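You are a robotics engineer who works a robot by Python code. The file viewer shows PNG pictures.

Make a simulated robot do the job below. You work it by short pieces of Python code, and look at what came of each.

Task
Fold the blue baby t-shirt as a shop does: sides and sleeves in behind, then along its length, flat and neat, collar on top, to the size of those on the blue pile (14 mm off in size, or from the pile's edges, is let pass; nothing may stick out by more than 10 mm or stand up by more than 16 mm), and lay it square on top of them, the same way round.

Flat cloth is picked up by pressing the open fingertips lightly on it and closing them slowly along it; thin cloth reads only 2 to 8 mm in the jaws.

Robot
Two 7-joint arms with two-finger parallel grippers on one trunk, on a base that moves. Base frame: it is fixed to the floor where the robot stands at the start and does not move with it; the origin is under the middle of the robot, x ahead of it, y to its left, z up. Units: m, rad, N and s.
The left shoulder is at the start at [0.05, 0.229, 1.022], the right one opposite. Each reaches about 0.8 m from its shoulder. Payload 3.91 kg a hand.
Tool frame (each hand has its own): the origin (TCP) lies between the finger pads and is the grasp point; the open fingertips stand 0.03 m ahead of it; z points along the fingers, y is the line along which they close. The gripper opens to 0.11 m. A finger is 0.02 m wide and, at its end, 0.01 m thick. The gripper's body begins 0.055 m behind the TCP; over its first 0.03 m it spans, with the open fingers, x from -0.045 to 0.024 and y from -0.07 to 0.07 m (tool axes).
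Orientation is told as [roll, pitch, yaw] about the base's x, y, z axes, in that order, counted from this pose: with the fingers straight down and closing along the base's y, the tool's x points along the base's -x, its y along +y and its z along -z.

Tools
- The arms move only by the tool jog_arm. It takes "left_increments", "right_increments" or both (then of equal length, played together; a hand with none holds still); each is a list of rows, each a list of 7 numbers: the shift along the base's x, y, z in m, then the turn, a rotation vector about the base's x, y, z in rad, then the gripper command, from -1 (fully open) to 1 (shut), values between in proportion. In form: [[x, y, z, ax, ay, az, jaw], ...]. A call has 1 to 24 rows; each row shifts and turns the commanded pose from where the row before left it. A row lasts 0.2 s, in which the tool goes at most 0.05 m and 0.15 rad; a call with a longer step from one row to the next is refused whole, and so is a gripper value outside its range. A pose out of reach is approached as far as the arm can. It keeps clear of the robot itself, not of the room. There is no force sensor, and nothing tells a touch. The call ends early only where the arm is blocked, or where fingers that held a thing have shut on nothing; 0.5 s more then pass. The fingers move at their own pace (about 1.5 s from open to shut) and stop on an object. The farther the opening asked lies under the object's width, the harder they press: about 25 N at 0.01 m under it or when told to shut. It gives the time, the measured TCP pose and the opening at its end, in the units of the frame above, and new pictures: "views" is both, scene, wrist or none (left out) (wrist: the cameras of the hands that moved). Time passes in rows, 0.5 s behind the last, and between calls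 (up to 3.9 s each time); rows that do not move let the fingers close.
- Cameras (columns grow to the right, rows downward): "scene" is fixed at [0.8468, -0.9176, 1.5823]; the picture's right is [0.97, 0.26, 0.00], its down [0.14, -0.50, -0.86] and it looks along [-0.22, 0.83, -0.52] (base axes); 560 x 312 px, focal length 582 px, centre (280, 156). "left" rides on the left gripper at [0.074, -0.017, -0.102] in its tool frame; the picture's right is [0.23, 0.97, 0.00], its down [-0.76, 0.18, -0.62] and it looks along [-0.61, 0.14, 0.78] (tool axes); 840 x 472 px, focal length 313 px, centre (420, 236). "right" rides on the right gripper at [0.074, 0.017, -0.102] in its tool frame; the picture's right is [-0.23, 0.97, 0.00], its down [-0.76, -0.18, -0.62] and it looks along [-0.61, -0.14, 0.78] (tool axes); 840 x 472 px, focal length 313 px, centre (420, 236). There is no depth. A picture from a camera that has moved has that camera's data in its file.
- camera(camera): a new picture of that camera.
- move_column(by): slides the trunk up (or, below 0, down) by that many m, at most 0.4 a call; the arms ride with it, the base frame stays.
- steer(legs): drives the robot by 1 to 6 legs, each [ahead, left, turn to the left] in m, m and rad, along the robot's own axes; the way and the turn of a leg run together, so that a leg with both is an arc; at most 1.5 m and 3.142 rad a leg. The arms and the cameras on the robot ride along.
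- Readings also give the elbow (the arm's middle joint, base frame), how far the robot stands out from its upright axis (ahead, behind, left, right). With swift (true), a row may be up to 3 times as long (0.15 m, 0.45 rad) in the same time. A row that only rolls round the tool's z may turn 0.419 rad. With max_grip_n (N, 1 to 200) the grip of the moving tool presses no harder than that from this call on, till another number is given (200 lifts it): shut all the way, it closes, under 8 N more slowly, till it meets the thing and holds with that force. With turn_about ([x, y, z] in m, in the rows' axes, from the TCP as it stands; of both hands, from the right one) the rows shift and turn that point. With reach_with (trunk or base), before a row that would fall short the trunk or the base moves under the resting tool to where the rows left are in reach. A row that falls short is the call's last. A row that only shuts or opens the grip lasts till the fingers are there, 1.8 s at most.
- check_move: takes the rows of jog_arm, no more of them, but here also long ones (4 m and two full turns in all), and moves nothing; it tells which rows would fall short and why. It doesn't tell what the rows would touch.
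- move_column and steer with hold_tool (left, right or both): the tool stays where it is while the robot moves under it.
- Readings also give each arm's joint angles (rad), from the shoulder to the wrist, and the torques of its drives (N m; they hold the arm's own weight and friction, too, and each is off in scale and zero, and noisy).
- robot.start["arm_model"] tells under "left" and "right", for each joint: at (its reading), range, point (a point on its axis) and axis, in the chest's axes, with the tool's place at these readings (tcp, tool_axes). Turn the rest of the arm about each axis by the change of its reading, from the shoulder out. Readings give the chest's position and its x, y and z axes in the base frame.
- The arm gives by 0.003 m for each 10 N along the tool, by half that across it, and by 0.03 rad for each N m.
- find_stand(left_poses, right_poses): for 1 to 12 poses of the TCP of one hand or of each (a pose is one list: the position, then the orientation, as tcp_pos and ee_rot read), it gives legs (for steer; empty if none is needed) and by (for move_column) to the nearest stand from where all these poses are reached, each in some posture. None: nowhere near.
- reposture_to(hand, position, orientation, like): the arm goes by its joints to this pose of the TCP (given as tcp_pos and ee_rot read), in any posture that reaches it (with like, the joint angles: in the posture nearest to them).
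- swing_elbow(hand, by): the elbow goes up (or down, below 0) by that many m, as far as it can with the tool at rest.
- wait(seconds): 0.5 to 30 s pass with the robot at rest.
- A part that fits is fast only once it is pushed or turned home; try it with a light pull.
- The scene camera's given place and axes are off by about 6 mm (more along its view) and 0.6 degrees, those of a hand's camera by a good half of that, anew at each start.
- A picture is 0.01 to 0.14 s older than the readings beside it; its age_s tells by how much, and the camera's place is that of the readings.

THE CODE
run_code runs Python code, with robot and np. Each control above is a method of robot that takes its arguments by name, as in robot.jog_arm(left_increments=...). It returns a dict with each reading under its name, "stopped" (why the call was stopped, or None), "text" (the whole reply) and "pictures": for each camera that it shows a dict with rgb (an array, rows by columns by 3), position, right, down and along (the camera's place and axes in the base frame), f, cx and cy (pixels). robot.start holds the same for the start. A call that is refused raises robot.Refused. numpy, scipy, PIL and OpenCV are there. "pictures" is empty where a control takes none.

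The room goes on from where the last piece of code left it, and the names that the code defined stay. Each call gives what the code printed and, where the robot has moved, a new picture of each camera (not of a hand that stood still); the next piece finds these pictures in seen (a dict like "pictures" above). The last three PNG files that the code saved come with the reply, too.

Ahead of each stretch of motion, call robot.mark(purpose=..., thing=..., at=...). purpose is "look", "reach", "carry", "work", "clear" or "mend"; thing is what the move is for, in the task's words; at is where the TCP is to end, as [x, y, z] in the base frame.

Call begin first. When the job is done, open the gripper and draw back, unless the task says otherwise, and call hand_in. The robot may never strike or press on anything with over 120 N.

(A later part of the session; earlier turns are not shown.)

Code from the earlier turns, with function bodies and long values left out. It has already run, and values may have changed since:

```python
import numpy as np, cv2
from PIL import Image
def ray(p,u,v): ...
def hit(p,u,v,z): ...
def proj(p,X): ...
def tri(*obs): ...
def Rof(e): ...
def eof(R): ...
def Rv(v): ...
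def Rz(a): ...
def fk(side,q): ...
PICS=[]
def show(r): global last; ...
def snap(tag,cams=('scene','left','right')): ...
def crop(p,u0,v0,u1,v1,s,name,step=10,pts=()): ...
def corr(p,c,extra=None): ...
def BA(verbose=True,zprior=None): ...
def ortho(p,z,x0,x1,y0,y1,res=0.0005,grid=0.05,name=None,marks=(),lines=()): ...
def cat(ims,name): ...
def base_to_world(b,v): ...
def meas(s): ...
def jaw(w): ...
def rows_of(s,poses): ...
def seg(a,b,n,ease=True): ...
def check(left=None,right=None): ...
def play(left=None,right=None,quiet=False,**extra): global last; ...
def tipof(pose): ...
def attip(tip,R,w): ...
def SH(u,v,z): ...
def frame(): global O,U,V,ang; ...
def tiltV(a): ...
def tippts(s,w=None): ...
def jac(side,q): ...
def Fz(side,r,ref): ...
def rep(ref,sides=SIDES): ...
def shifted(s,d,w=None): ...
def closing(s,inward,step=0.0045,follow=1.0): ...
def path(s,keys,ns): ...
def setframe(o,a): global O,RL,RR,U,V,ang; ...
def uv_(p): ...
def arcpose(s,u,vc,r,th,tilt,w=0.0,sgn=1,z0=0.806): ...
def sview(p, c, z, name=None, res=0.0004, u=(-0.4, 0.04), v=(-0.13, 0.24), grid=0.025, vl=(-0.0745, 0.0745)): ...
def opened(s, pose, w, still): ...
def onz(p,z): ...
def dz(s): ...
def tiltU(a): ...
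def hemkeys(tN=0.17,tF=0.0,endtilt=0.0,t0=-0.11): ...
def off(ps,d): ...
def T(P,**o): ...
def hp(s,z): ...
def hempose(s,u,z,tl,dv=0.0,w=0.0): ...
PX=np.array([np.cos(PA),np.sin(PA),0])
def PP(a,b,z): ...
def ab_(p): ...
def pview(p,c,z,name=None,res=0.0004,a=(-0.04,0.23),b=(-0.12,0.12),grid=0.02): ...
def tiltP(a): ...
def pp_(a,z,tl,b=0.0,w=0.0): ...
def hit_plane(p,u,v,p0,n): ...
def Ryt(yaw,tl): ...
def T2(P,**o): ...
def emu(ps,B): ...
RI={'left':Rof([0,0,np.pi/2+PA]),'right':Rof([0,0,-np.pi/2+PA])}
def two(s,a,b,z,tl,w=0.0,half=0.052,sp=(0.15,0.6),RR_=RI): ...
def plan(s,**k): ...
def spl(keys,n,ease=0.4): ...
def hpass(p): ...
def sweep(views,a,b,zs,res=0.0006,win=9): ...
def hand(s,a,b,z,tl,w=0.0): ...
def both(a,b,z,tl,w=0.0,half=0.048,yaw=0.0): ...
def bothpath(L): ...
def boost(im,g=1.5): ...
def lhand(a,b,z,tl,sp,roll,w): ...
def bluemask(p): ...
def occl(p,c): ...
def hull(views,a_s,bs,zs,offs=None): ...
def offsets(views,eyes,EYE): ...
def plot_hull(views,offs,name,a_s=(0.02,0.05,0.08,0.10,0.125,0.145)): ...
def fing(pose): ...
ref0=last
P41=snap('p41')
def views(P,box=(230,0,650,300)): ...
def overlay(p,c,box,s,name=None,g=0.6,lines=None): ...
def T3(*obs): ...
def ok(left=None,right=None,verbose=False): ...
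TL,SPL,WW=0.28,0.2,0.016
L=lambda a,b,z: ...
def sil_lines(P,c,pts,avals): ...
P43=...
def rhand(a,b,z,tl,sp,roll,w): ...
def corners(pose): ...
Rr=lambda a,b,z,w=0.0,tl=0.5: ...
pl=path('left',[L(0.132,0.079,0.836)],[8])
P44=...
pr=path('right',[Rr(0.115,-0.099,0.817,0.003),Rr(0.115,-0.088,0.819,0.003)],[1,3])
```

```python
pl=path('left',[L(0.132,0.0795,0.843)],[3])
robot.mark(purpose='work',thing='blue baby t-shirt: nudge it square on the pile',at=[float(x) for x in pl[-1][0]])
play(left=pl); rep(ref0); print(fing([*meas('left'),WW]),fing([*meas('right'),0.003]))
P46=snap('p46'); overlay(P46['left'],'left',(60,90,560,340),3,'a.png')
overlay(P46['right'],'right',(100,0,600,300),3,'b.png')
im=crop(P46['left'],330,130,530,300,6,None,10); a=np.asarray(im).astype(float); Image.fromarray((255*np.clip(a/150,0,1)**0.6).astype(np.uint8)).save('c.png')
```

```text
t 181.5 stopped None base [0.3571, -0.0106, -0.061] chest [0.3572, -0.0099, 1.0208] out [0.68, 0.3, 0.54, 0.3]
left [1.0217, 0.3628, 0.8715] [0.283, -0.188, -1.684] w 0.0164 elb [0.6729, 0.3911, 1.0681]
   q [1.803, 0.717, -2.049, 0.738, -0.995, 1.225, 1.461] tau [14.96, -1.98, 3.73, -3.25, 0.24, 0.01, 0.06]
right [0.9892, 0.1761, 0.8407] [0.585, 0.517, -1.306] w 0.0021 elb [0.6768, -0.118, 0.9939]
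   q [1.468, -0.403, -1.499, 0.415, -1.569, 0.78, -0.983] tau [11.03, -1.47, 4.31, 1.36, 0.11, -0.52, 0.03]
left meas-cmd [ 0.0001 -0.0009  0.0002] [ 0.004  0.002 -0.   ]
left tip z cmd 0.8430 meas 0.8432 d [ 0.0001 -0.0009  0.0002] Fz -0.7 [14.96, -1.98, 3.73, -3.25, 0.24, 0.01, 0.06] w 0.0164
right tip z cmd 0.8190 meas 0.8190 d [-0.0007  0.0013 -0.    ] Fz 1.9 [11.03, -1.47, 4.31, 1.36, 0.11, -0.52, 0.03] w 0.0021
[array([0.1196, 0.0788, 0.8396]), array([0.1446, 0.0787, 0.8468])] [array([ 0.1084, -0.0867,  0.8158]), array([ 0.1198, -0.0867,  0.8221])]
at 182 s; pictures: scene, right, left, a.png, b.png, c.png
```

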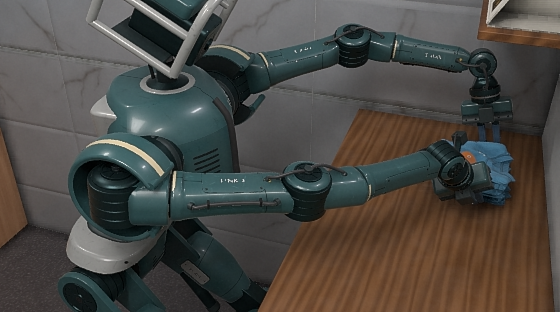

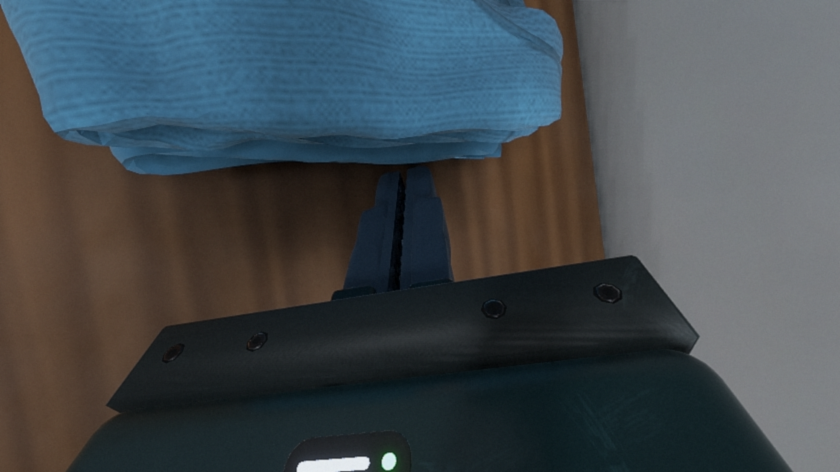

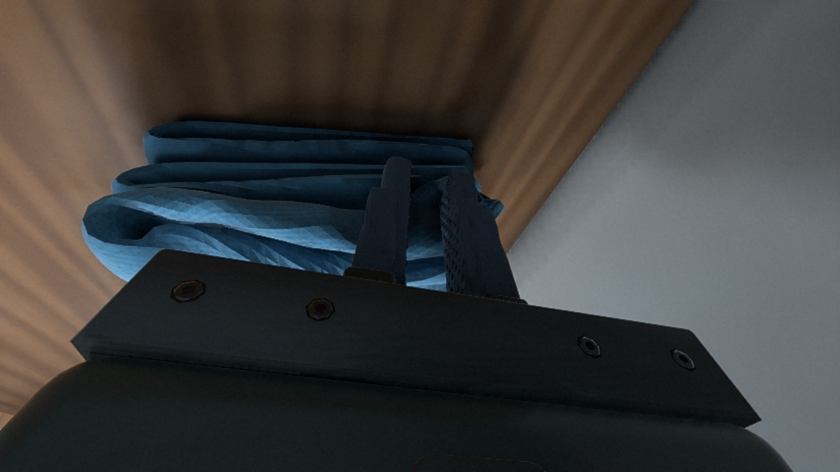

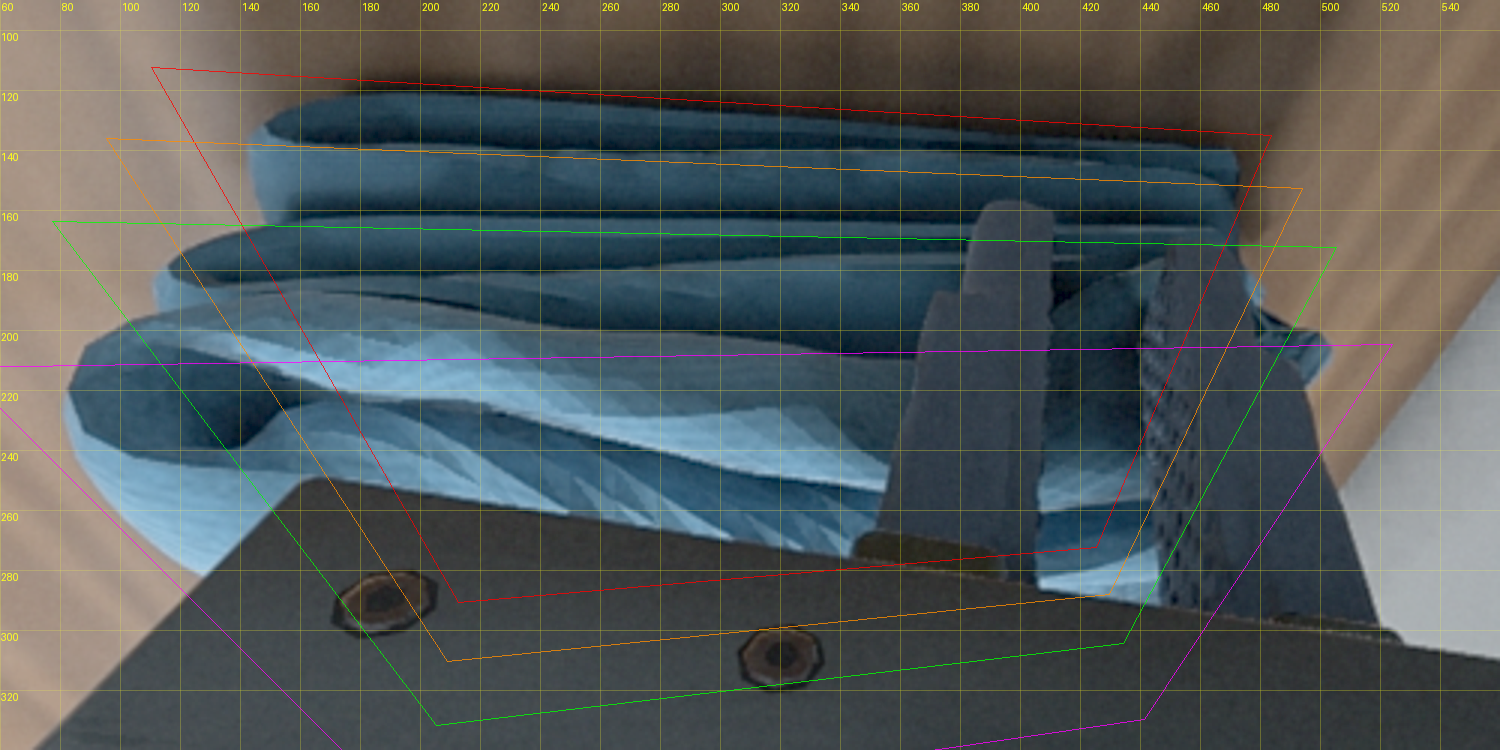

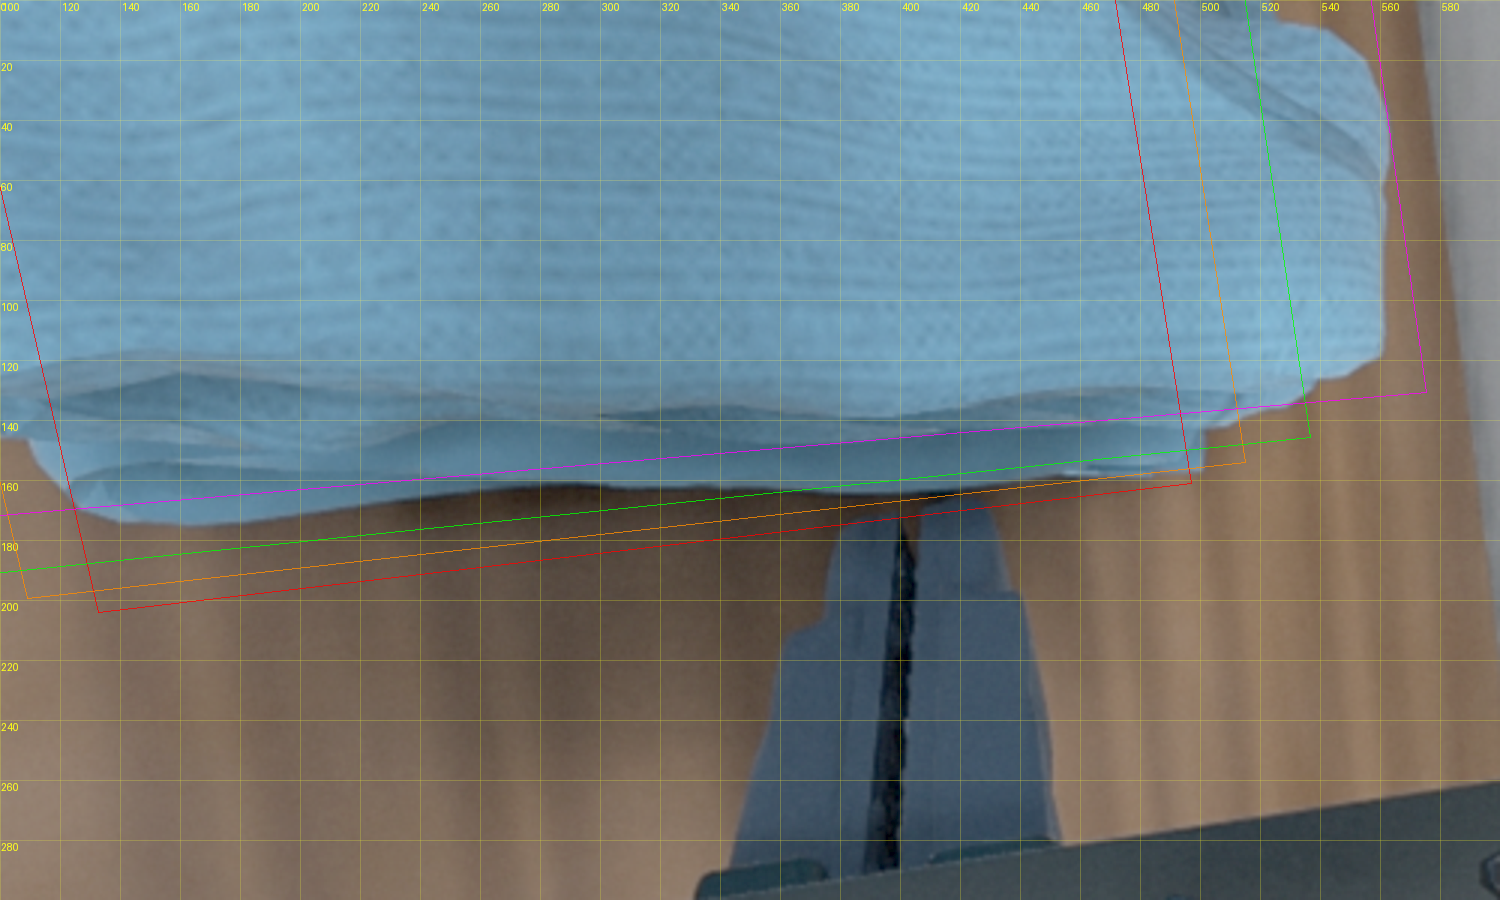

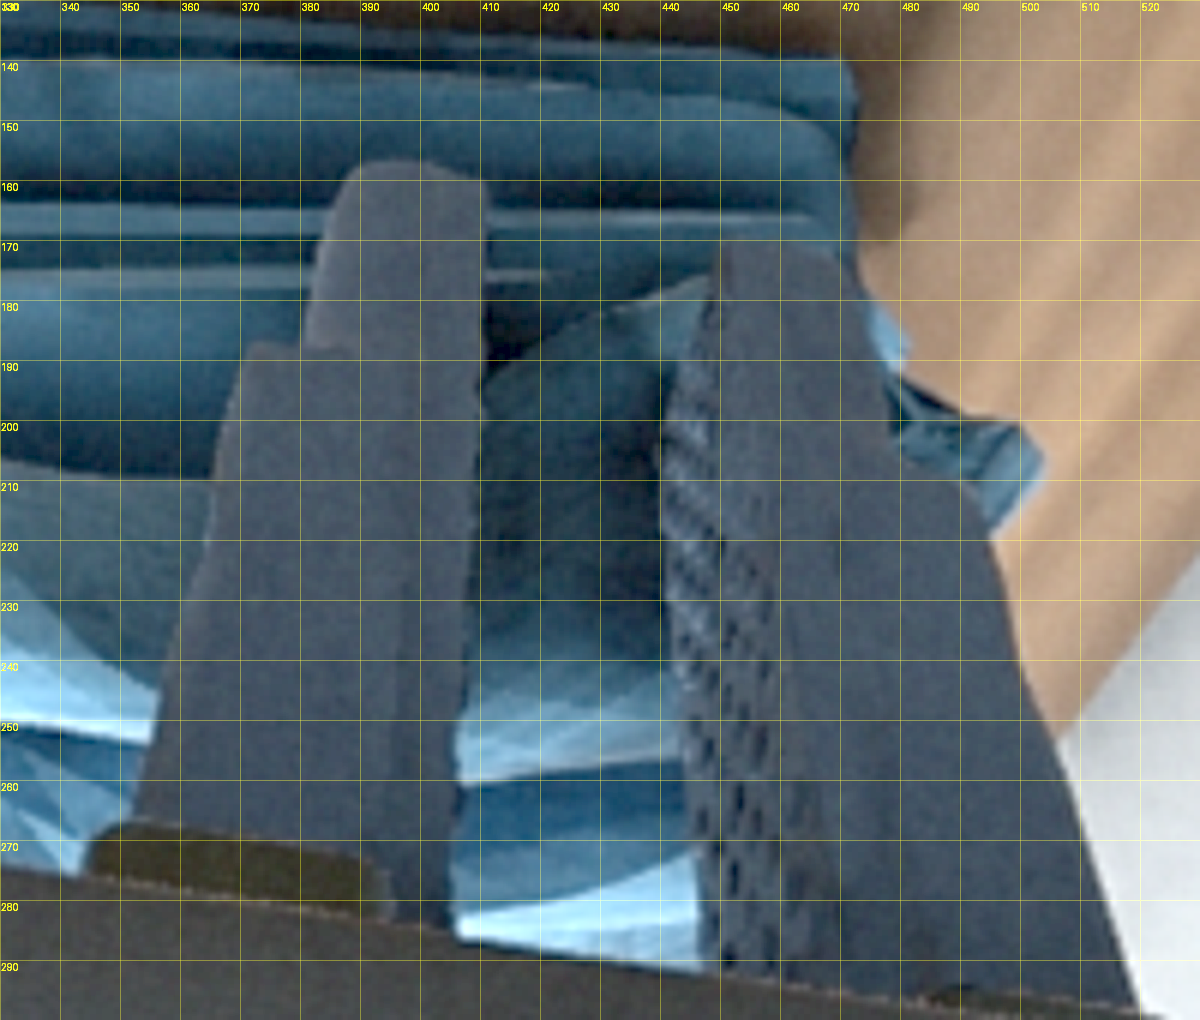

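```python
for z in (0.82,): print(z,[ab_(hit(corr(P46['right'],'right'),u,v,z)).round(4).tolist() for u,v in((160,175),(290,161),(400,164),(500,157))])
pl=path('left',[L(0.132,0.073,0.843),L(0.132,0.085,0.841),L(0.128,0.102,0.845),L(0.11,0.10,0.88)],[2,2,1,2])
if ok(left=pl):
    robot.mark(purpose='work',thing='blue baby t-shirt: nudge it square on the pile',at=[float(x) for x in pl[1][0]])
    play(left=pl); rep(ref0)
    P47=snap('p47'); overlay(P47['left'],'left',(130,60,580,320),3,'a.png')
    overlay(P47['right'],'right',(50,0,600,300),2,'b.png')
    cat([crop(P41['scene'],420,130,525,215,7,None,10),crop(P47['scene'],420,130,525,215,7,None,10)],'c.png')
```

```text
0.82 [[0.017, -0.0708, 0.82], [0.0618, -0.07, 0.82], [0.1094, -0.0761, 0.82], [0.1663, -0.0781, 0.82]]
t 183.4 stopped None base [0.3571, -0.0106, -0.061] chest [0.3572, -0.0099, 1.0211] out [0.66, 0.3, 0.56, 0.3]
left [1.0015, 0.3851, 0.9087] [0.283, -0.187, -1.684] w 0.0164 elb [0.6522, 0.4122, 1.0901]
   q [1.92, 0.796, -2.101, 0.824, -0.991, 1.276, 1.468] tau [14.03, -3.11, 3.97, -2.99, 0.24, 0.09, 0.08]
right [0.9893, 0.176, 0.8405] [0.585, 0.516, -1.307] w 0.0021 elb [0.6768, -0.118, 0.9939]
   q [1.466, -0.403, -1.499, 0.414, -1.567, 0.78, -0.983] tau [11.36, -1.53, 3.98, 1.77, 0.1, -0.5, 0.13]
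left meas-cmd [ 0.0007 -0.0003  0.0004] [ 0.005  0.002 -0.   ]
left tip z cmd 0.8800 meas 0.8804 d [ 0.0007 -0.0003  0.0004] Fz 0.2 [14.03, -3.11, 3.97, -2.99, 0.24, 0.09, 0.08] w 0.0164
right tip z cmd 0.8190 meas 0.8187 d [-0.0006  0.0012 -0.0002] Fz 1.7 [11.36, -1.53, 3.98, 1.77, 0.1, -0.5, 0.13] w 0.0021
at 183 s; pictures: scene, left, a.png, b.png, c.png
```

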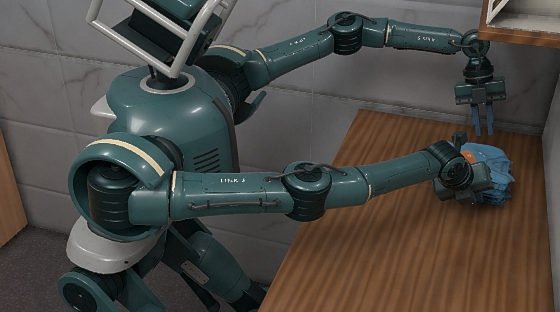

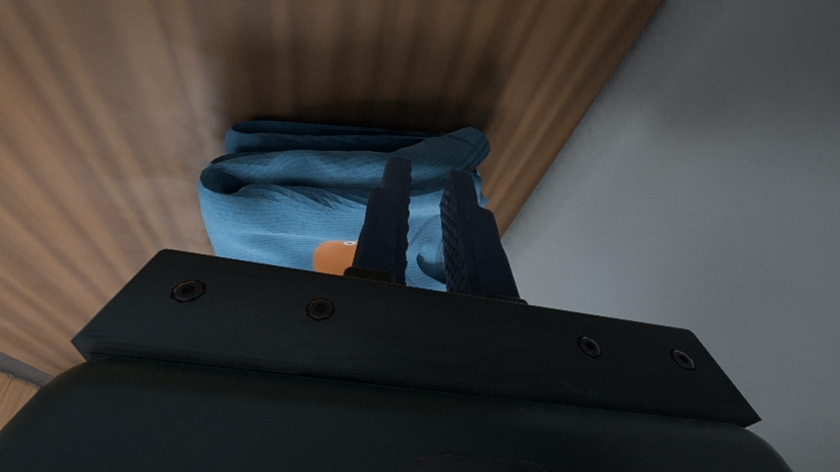

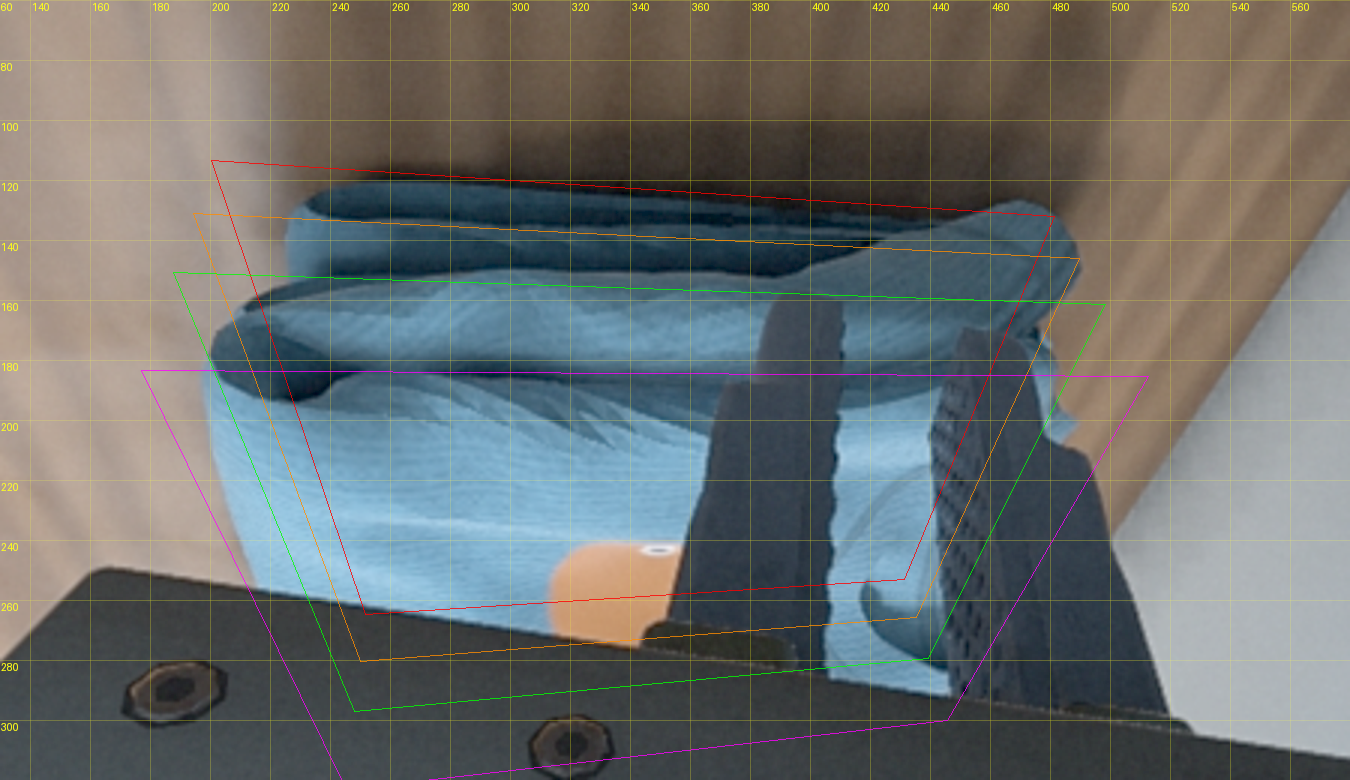

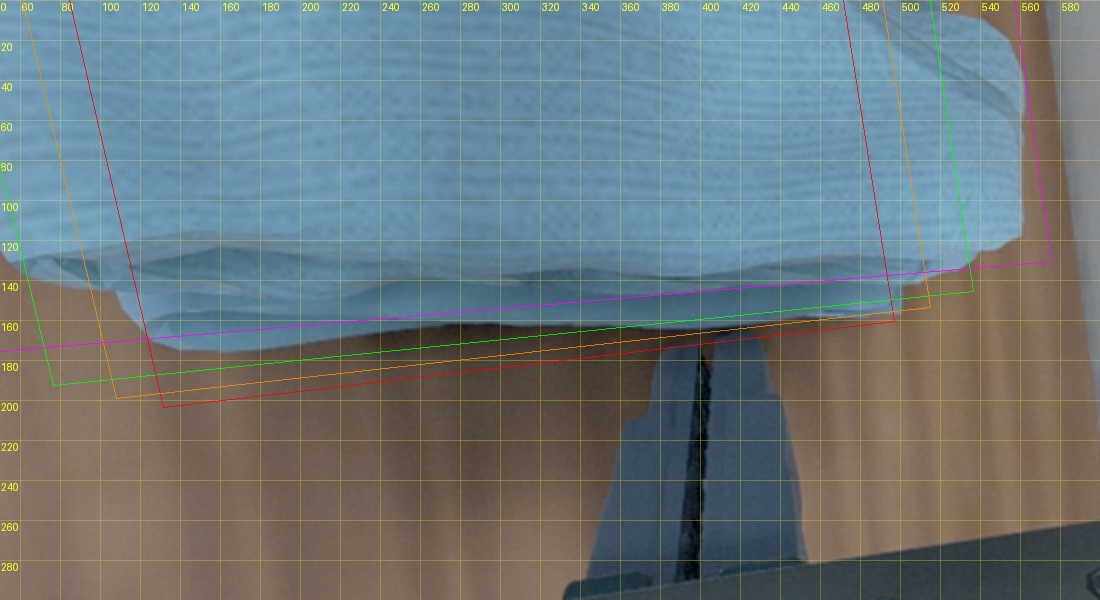

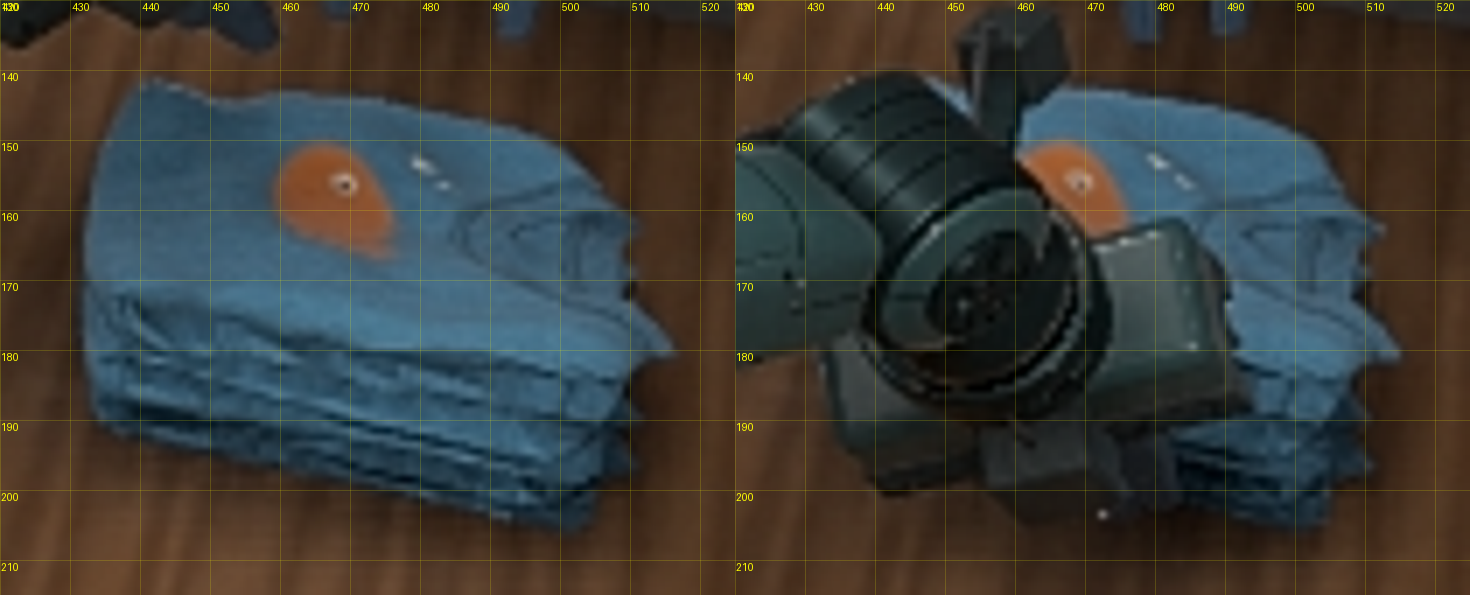

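```python
av=(0.02,0.04,0.06,0.08,0.10,0.115,0.13,0.14,0.15,0.16)
S47=sil_lines(P47,'left',[(215,163),(240,156),(270,152),(300,149.5),(340,150.5),(390,152),(420,142),(445,134),(468,126.5),(480,131)],av)
for a in av:
    if a in S47:
        b,sl=S47[a]; print(a,'b at z=.82/.83/.84: %.4f %.4f %.4f'%(b-0.008*sl,b+0.002*sl,b+0.012*sl))
def big(i,c): return Image.fromarray(PICS[i][1][c]['rgb'])
o=Image.new('RGB',(1680,944))
for k,(i,c) in enumerate(((32,'left'),(32,'right'),(33,'left'),(33,'right'))): o.paste(big(i,c),(840*(k%2),472*(k//2)))
boost(o,1.3).save('a.png')
o=Image.new('RGB',(1680,944))
for k,(i,c) in enumerate(((31,'left'),(31,'right'),(27,'left'),(28,'right'))): o.paste(big(i,c),(840*(k%2),472*(k//2)))
boost(o,1.3).save('b.png')
im=crop(P47['left'],370,110,510,220,9,None,10); a=np.asarray(im).astype(float); Image.fromarray((255*np.clip(a/170,0,1)**0.6).astype(np.uint8)).save('c.png')
```

```text
0.02 b at z=.82/.83/.84: 0.0633 0.0712 0.0791
0.04 b at z=.82/.83/.84: 0.0680 0.0756 0.0831
0.06 b at z=.82/.83/.84: 0.0702 0.0776 0.0851
0.08 b at z=.82/.83/.84: 0.0705 0.0779 0.0854
0.1 b at z=.82/.83/.84: 0.0708 0.0782 0.0856
0.115 b at z=.82/.83/.84: 0.0758 0.0829 0.0900
0.13 b at z=.82/.83/.84: 0.0831 0.0898 0.0964
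0.14 b at z=.82/.83/.84: 0.0879 0.0942 0.1006
0.15 b at z=.82/.83/.84: 0.0927 0.0988 0.1049
at 183 s; pictures: a.png, b.png, c.png
```

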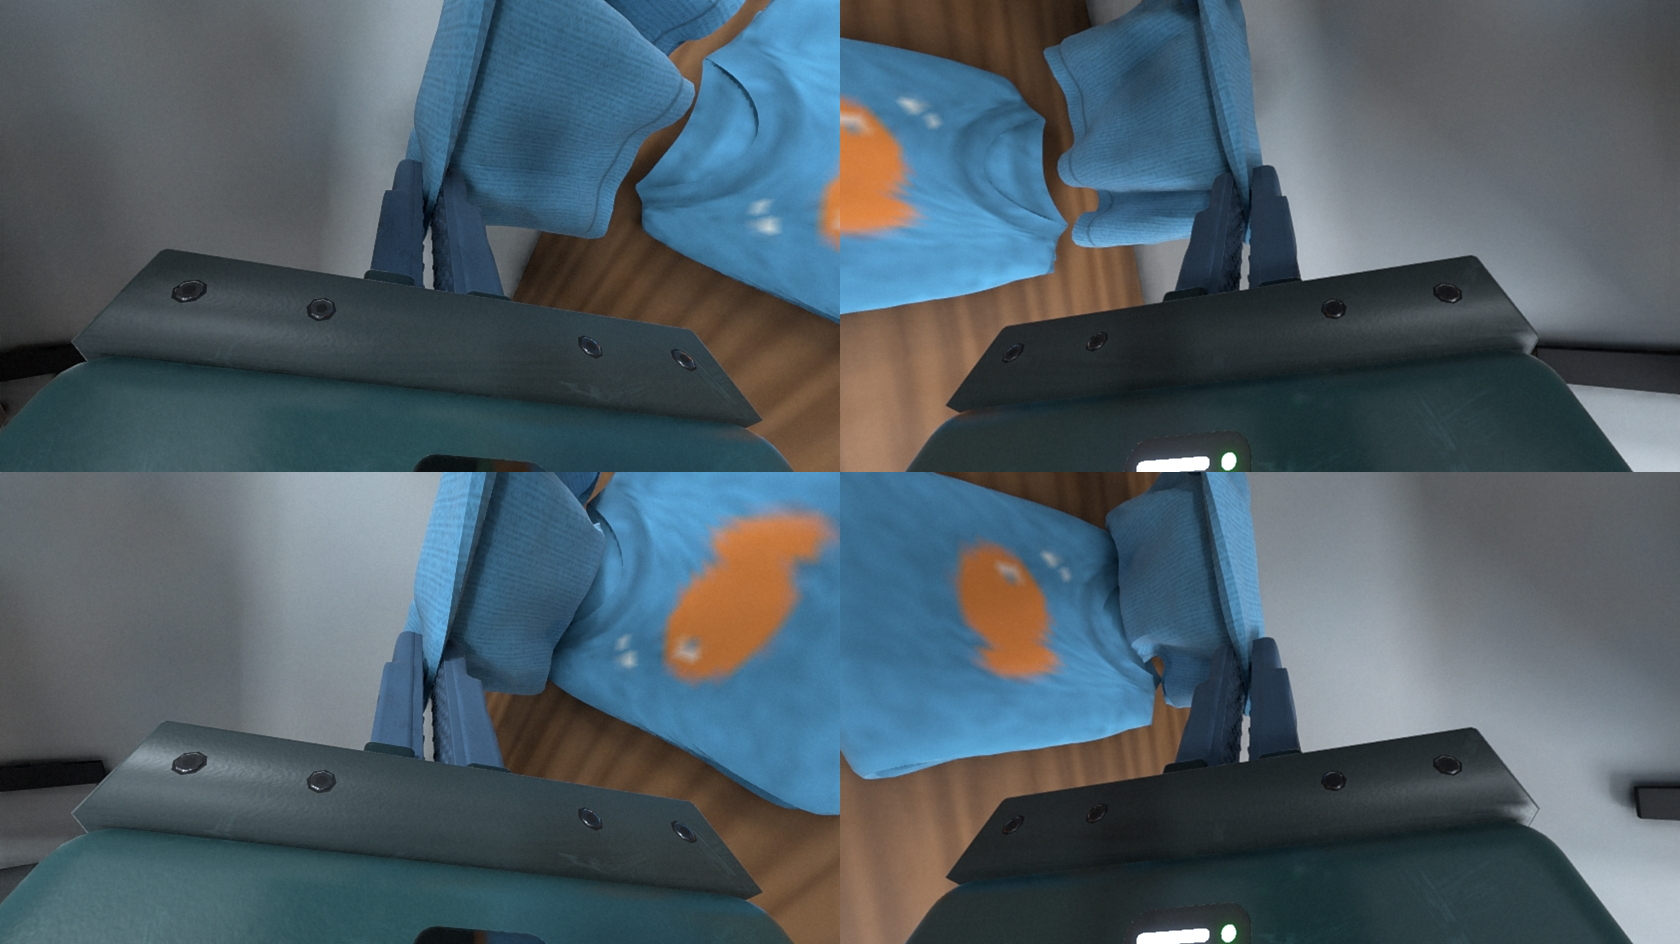

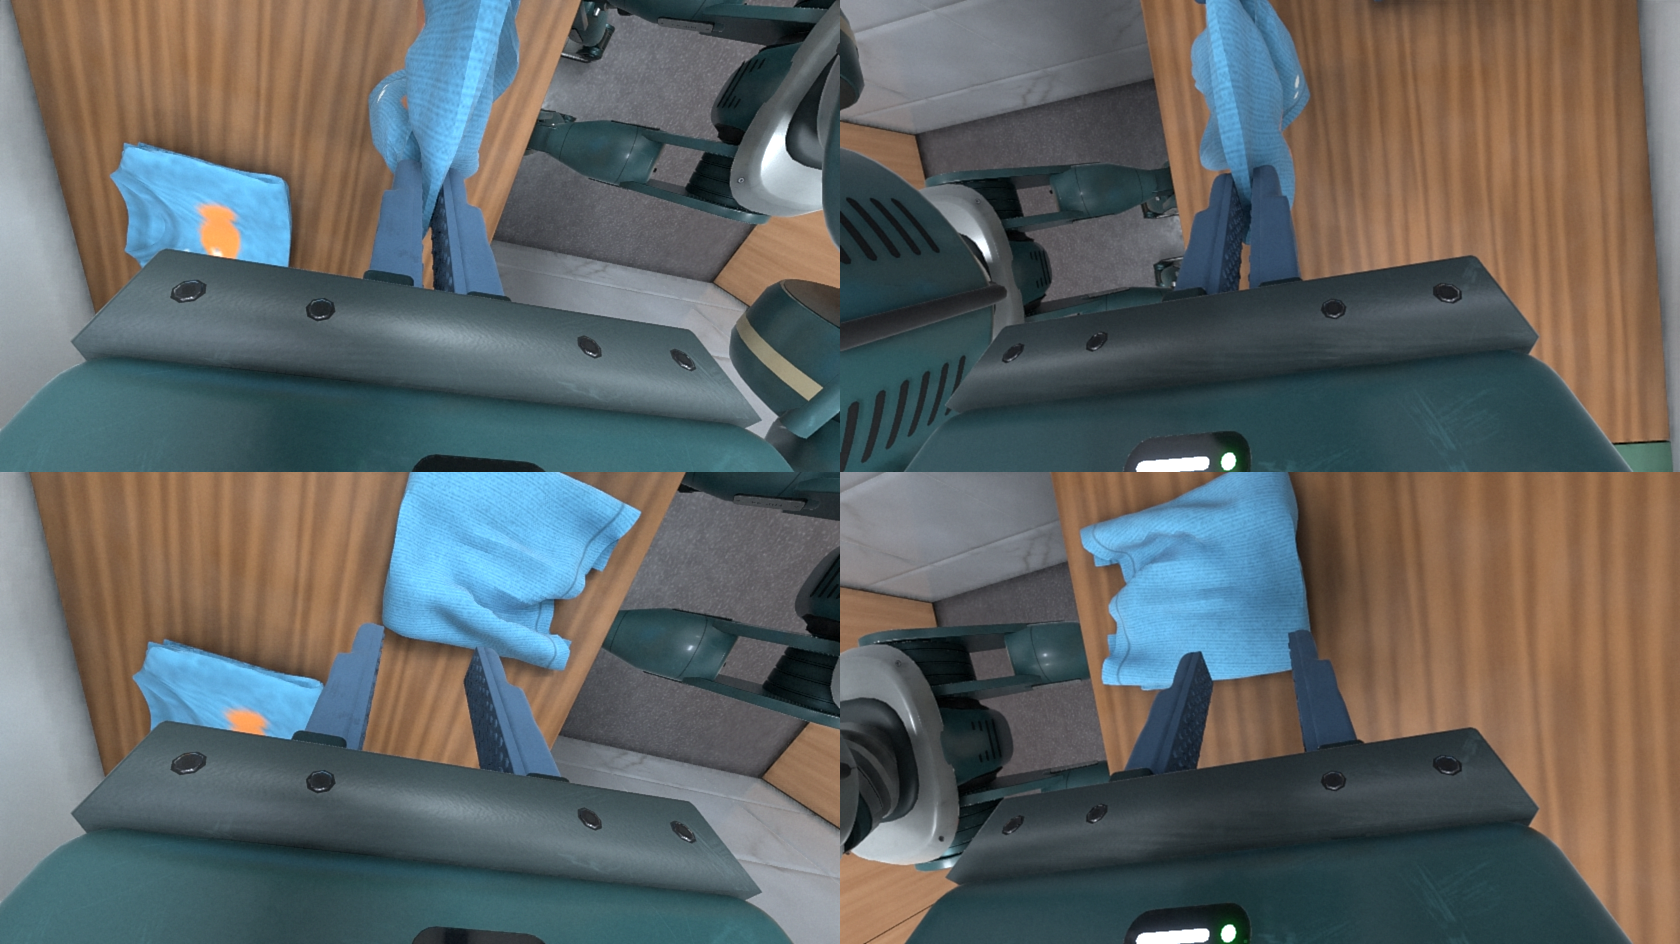

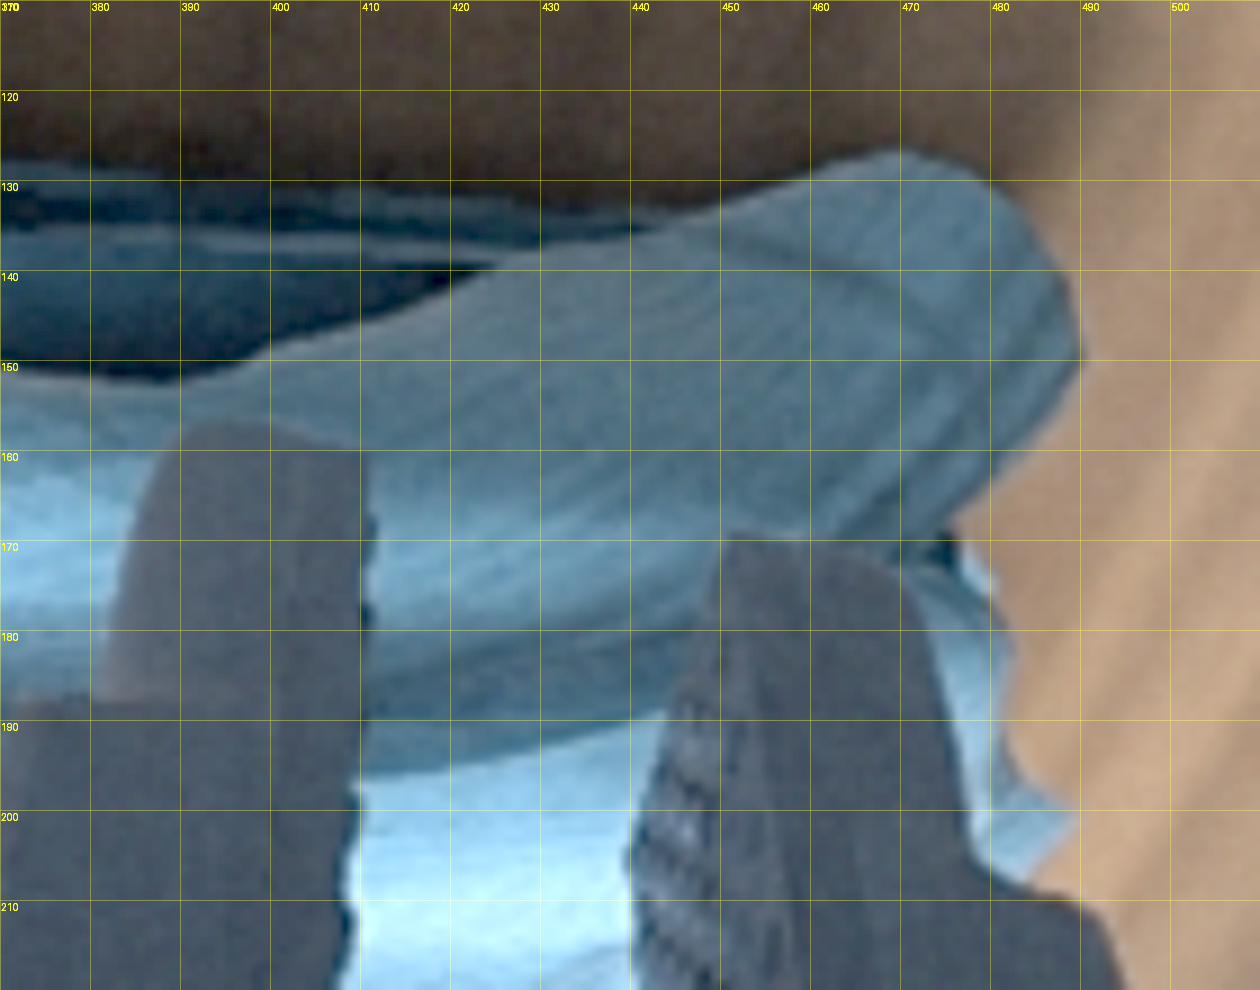

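```python
for tl in (0.0,0.05,0.1,0.15):
    Lf=lambda a,b,z: lhand(a,b,z,tl,0.03,np.pi,WW)
    print(tl,ok(left=[Lf(0.132,0.092,0.862),Lf(0.132,0.09,0.84),Lf(0.132,0.072,0.834),Lf(0.132,0.045,0.834)]))
q=corr(P47['left'],'left'); print(ab_(q['position']))
for u,v in ((260,184),(300,186),(340,186),(420,185),(445,180),(470,173),(482,182),(489,201)):
    print((u,v),[ab_(hit(q,u,v,z)).round(4).tolist() for z in (0.845,0.855)])
```

```text
left hand would fall short: row 1, 2, 3, 4 (row 1: the arm is stretched; short by 0.013 m and 0.105 rad; no clear posture reaches the last pose from here; it does with the base 0.1 m ahead and 0.0 to the left; it does with the tool turned by [0.349, -0.384, 0.
0.0 False
left hand would fall short: row 1, 2, 3 (row 1: the arm is stretched; short by 0.008 m and 0.052 rad; another posture of the arm reaches the last pose; with reach_with the robot looks for a place from which the rows are in reach)
0.05 False
0.1 True
0.15 True
[0.0606 0.1936 0.9858]
(260, 184) [[0.0316, 0.0651, 0.845], [0.0337, 0.0742, 0.855]]
(300, 186) [[0.0519, 0.0638, 0.845], [0.0525, 0.073, 0.855]]
(340, 186) [[0.0738, 0.064, 0.845], [0.0729, 0.0732, 0.855]]
(420, 185) [[0.1229, 0.0652, 0.845], [0.1185, 0.0743, 0.855]]
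(445, 180) [[0.1386, 0.0696, 0.845], [0.1331, 0.0784, 0.855]]
(470, 173) [[0.154, 0.0757, 0.845], [0.1474, 0.0841, 0.855]]
(482, 182) [[0.1657, 0.0682, 0.845], [0.1582, 0.0771, 0.855]]
(489, 201) [[0.1787, 0.0502, 0.845], [0.1703, 0.0604, 0.855]]
at 183 s; pictures: scene
```

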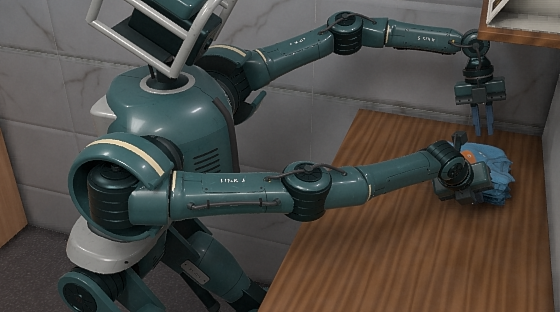

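```python
Lf=lambda a,b,z,w=0.003: lhand(a,b,z,0.125,0.03,np.pi,w)
pl=path('left',[Lf(0.134,0.095,0.858),Lf(0.134,0.093,0.841),Lf(0.134,0.073,0.840),Lf(0.134,0.072,0.836)],[3,2,3,1])
if ok(left=pl):
    robot.mark(purpose='work',thing='blue baby t-shirt: tuck the side flap in',at=[float(x) for x in pl[-1][0]])
    ref1=last
    play(left=pl); rep(ref1); print(fing([*meas('left'),0.003]))
    P48=snap('p48'); overlay(P48['left'],'left',(100,60,560,320),3,'a.png')
    cat([crop(P47['scene'],420,130,525,215,7,None,10),crop(P48['scene'],420,130,525,215,7,None,10)],'c.png')
```

```text
t 185.5 stopped None base [0.3571, -0.0106, -0.061] chest [0.3571, -0.0098, 1.0211] out [0.7, 0.3, 0.51, 0.3]
left [1.0275, 0.3579, 0.8675] [0.126, -0.012, -1.625] w 0.0028 elb [0.704, 0.3351, 1.0649]
   q [1.768, 0.508, -2.152, 0.485, -1.04, 1.384, 1.485] tau [14.8, -8.21, 4.81, 0.47, 2.81, 0.58, 0.19]
right [0.9922, 0.1698, 0.8397] [0.58, 0.506, -1.319] w 0.0018 elb [0.6791, -0.1221, 0.9941]
   q [1.47, -0.393, -1.504, 0.422, -1.576, 0.787, -0.969] tau [12.35, -11.61, 6.34, 6.82, 0.86, -1.55, 0.05]
left meas-cmd [0.0003 0.0071 0.0017] [ 0.018 -0.002  0.007]
left tip z cmd 0.8360 meas 0.8377 d [0.0003 0.0071 0.0017] Fz 0.6 [14.8, -8.21, 4.81, 0.47, 2.81, 0.58, 0.19] w 0.0028
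right tip z cmd 0.8190 meas 0.8178 d [ 0.0023 -0.005  -0.001 ] Fz -6.7 [12.35, -11.61, 6.34, 6.82, 0.86, -1.55, 0.05] w 0.0018
[array([0.1274, 0.0796, 0.8369]), array([0.1403, 0.0797, 0.8386])]
at 186 s; pictures: scene, right, left, a.png, c.png
```

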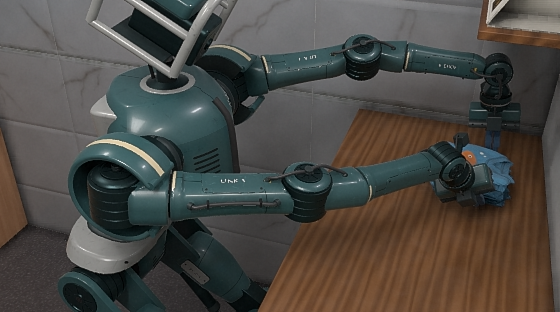

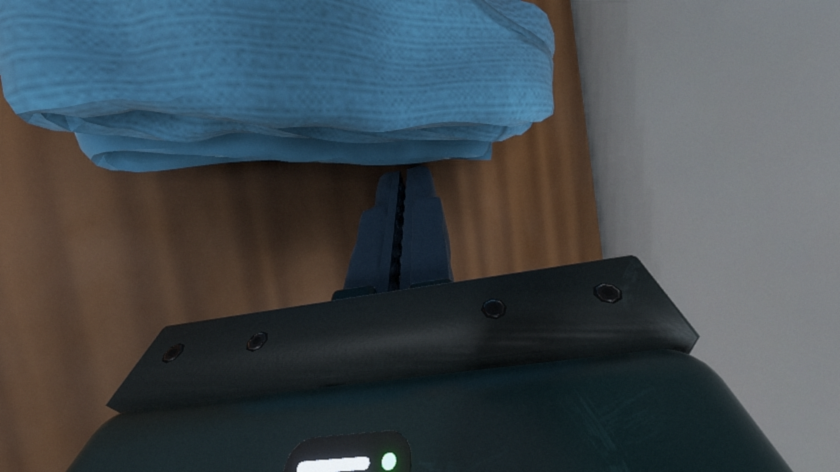

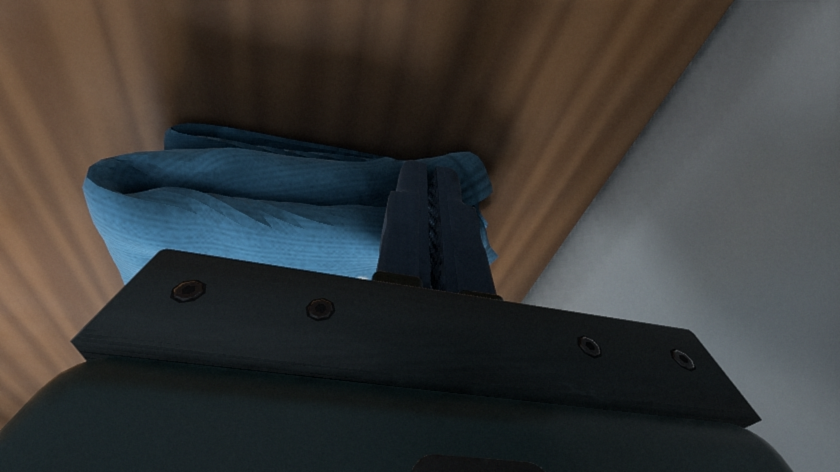

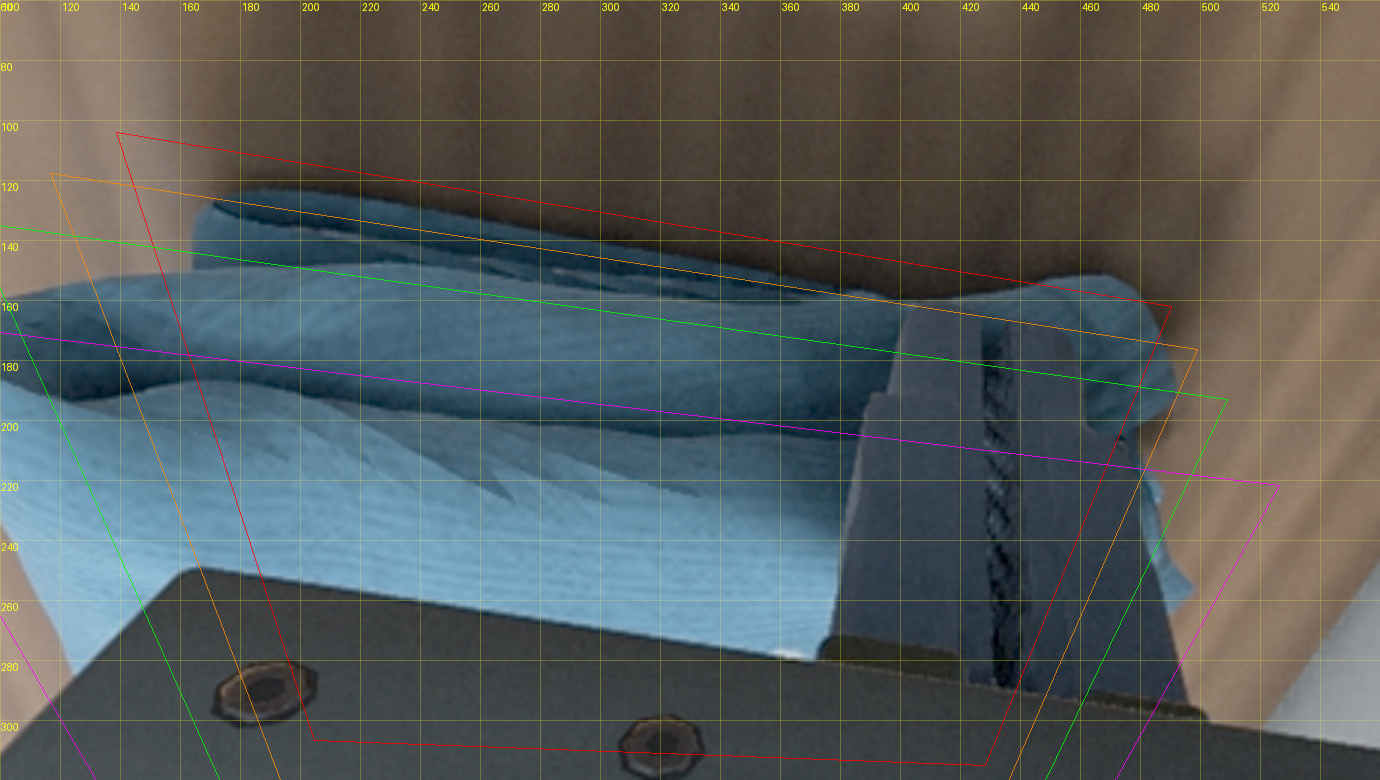

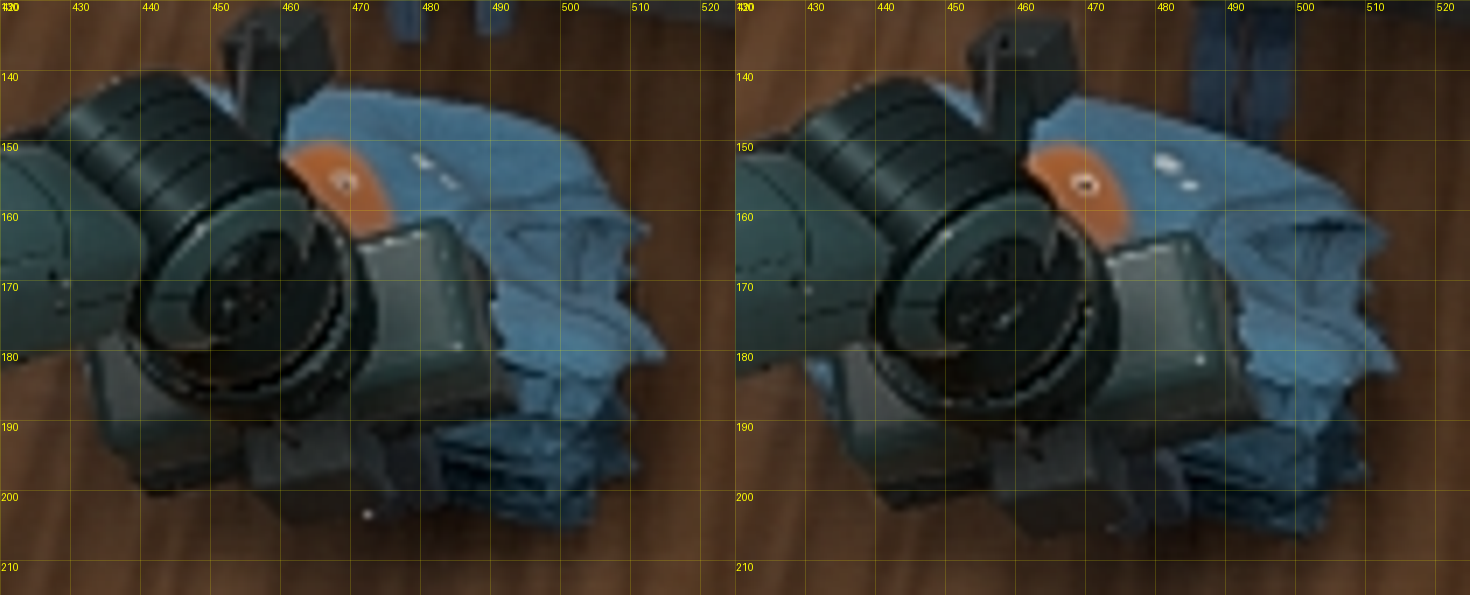

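```python
pl=path('left',[Lf(0.134,0.074,0.8425)],[2])
play(left=pl); rep(ref1); print(fing([*meas('left'),0.003]),fing([*meas('right'),0.003]))
P49=snap('p49'); overlay(P49['left'],'left',(60,80,560,320),3,'a.png')
cat([crop(P47['scene'],420,130,525,215,7,None,10),crop(P49['scene'],420,130,525,215,7,None,10)],'c.png')
```

```text
t 186.6 stopped None base [0.357, -0.0107, -0.061] chest [0.3569, -0.0102, 1.0212] out [0.7, 0.3, 0.51, 0.3]
left [1.0279, 0.3533, 0.8745] [0.125, -0.024, -1.634] w 0.0024 elb [0.7049, 0.3318, 1.0671]
   q [1.772, 0.497, -2.143, 0.466, -1.031, 1.403, 1.473] tau [14.79, -2.23, 2.36, -2.73, 0.45, 0.36, 0.13]
right [0.9904, 0.1735, 0.8408] [0.583, 0.512, -1.312] w 0.0021 elb [0.6781, -0.1188, 0.994]
   q [1.468, -0.401, -1.503, 0.415, -1.571, 0.782, -0.976] tau [11.21, -4.98, 5.23, 2.4, 0.34, -0.75, -0.06]
left meas-cmd [0.0005 0.0005 0.0022] [ 0.006 -0.    -0.002]
left tip z cmd 0.8425 meas 0.8447 d [0.0005 0.0005 0.0022] Fz 0.3 [14.79, -2.23, 2.36, -2.73, 0.45, 0.36, 0.13] w 0.0024
right tip z cmd 0.8190 meas 0.8190 d [ 0.0005 -0.0013  0.0001] Fz -1.7 [11.21, -4.98, 5.23, 2.4, 0.34, -0.75, -0.06] w 0.0021
[array([0.1281, 0.0747, 0.8439]), array([0.141 , 0.0747, 0.8456])] [array([ 0.1099, -0.0894,  0.8158]), array([ 0.1213, -0.0894,  0.8221])]
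at 188 s; pictures: scene, right, left, a.png, c.png
```

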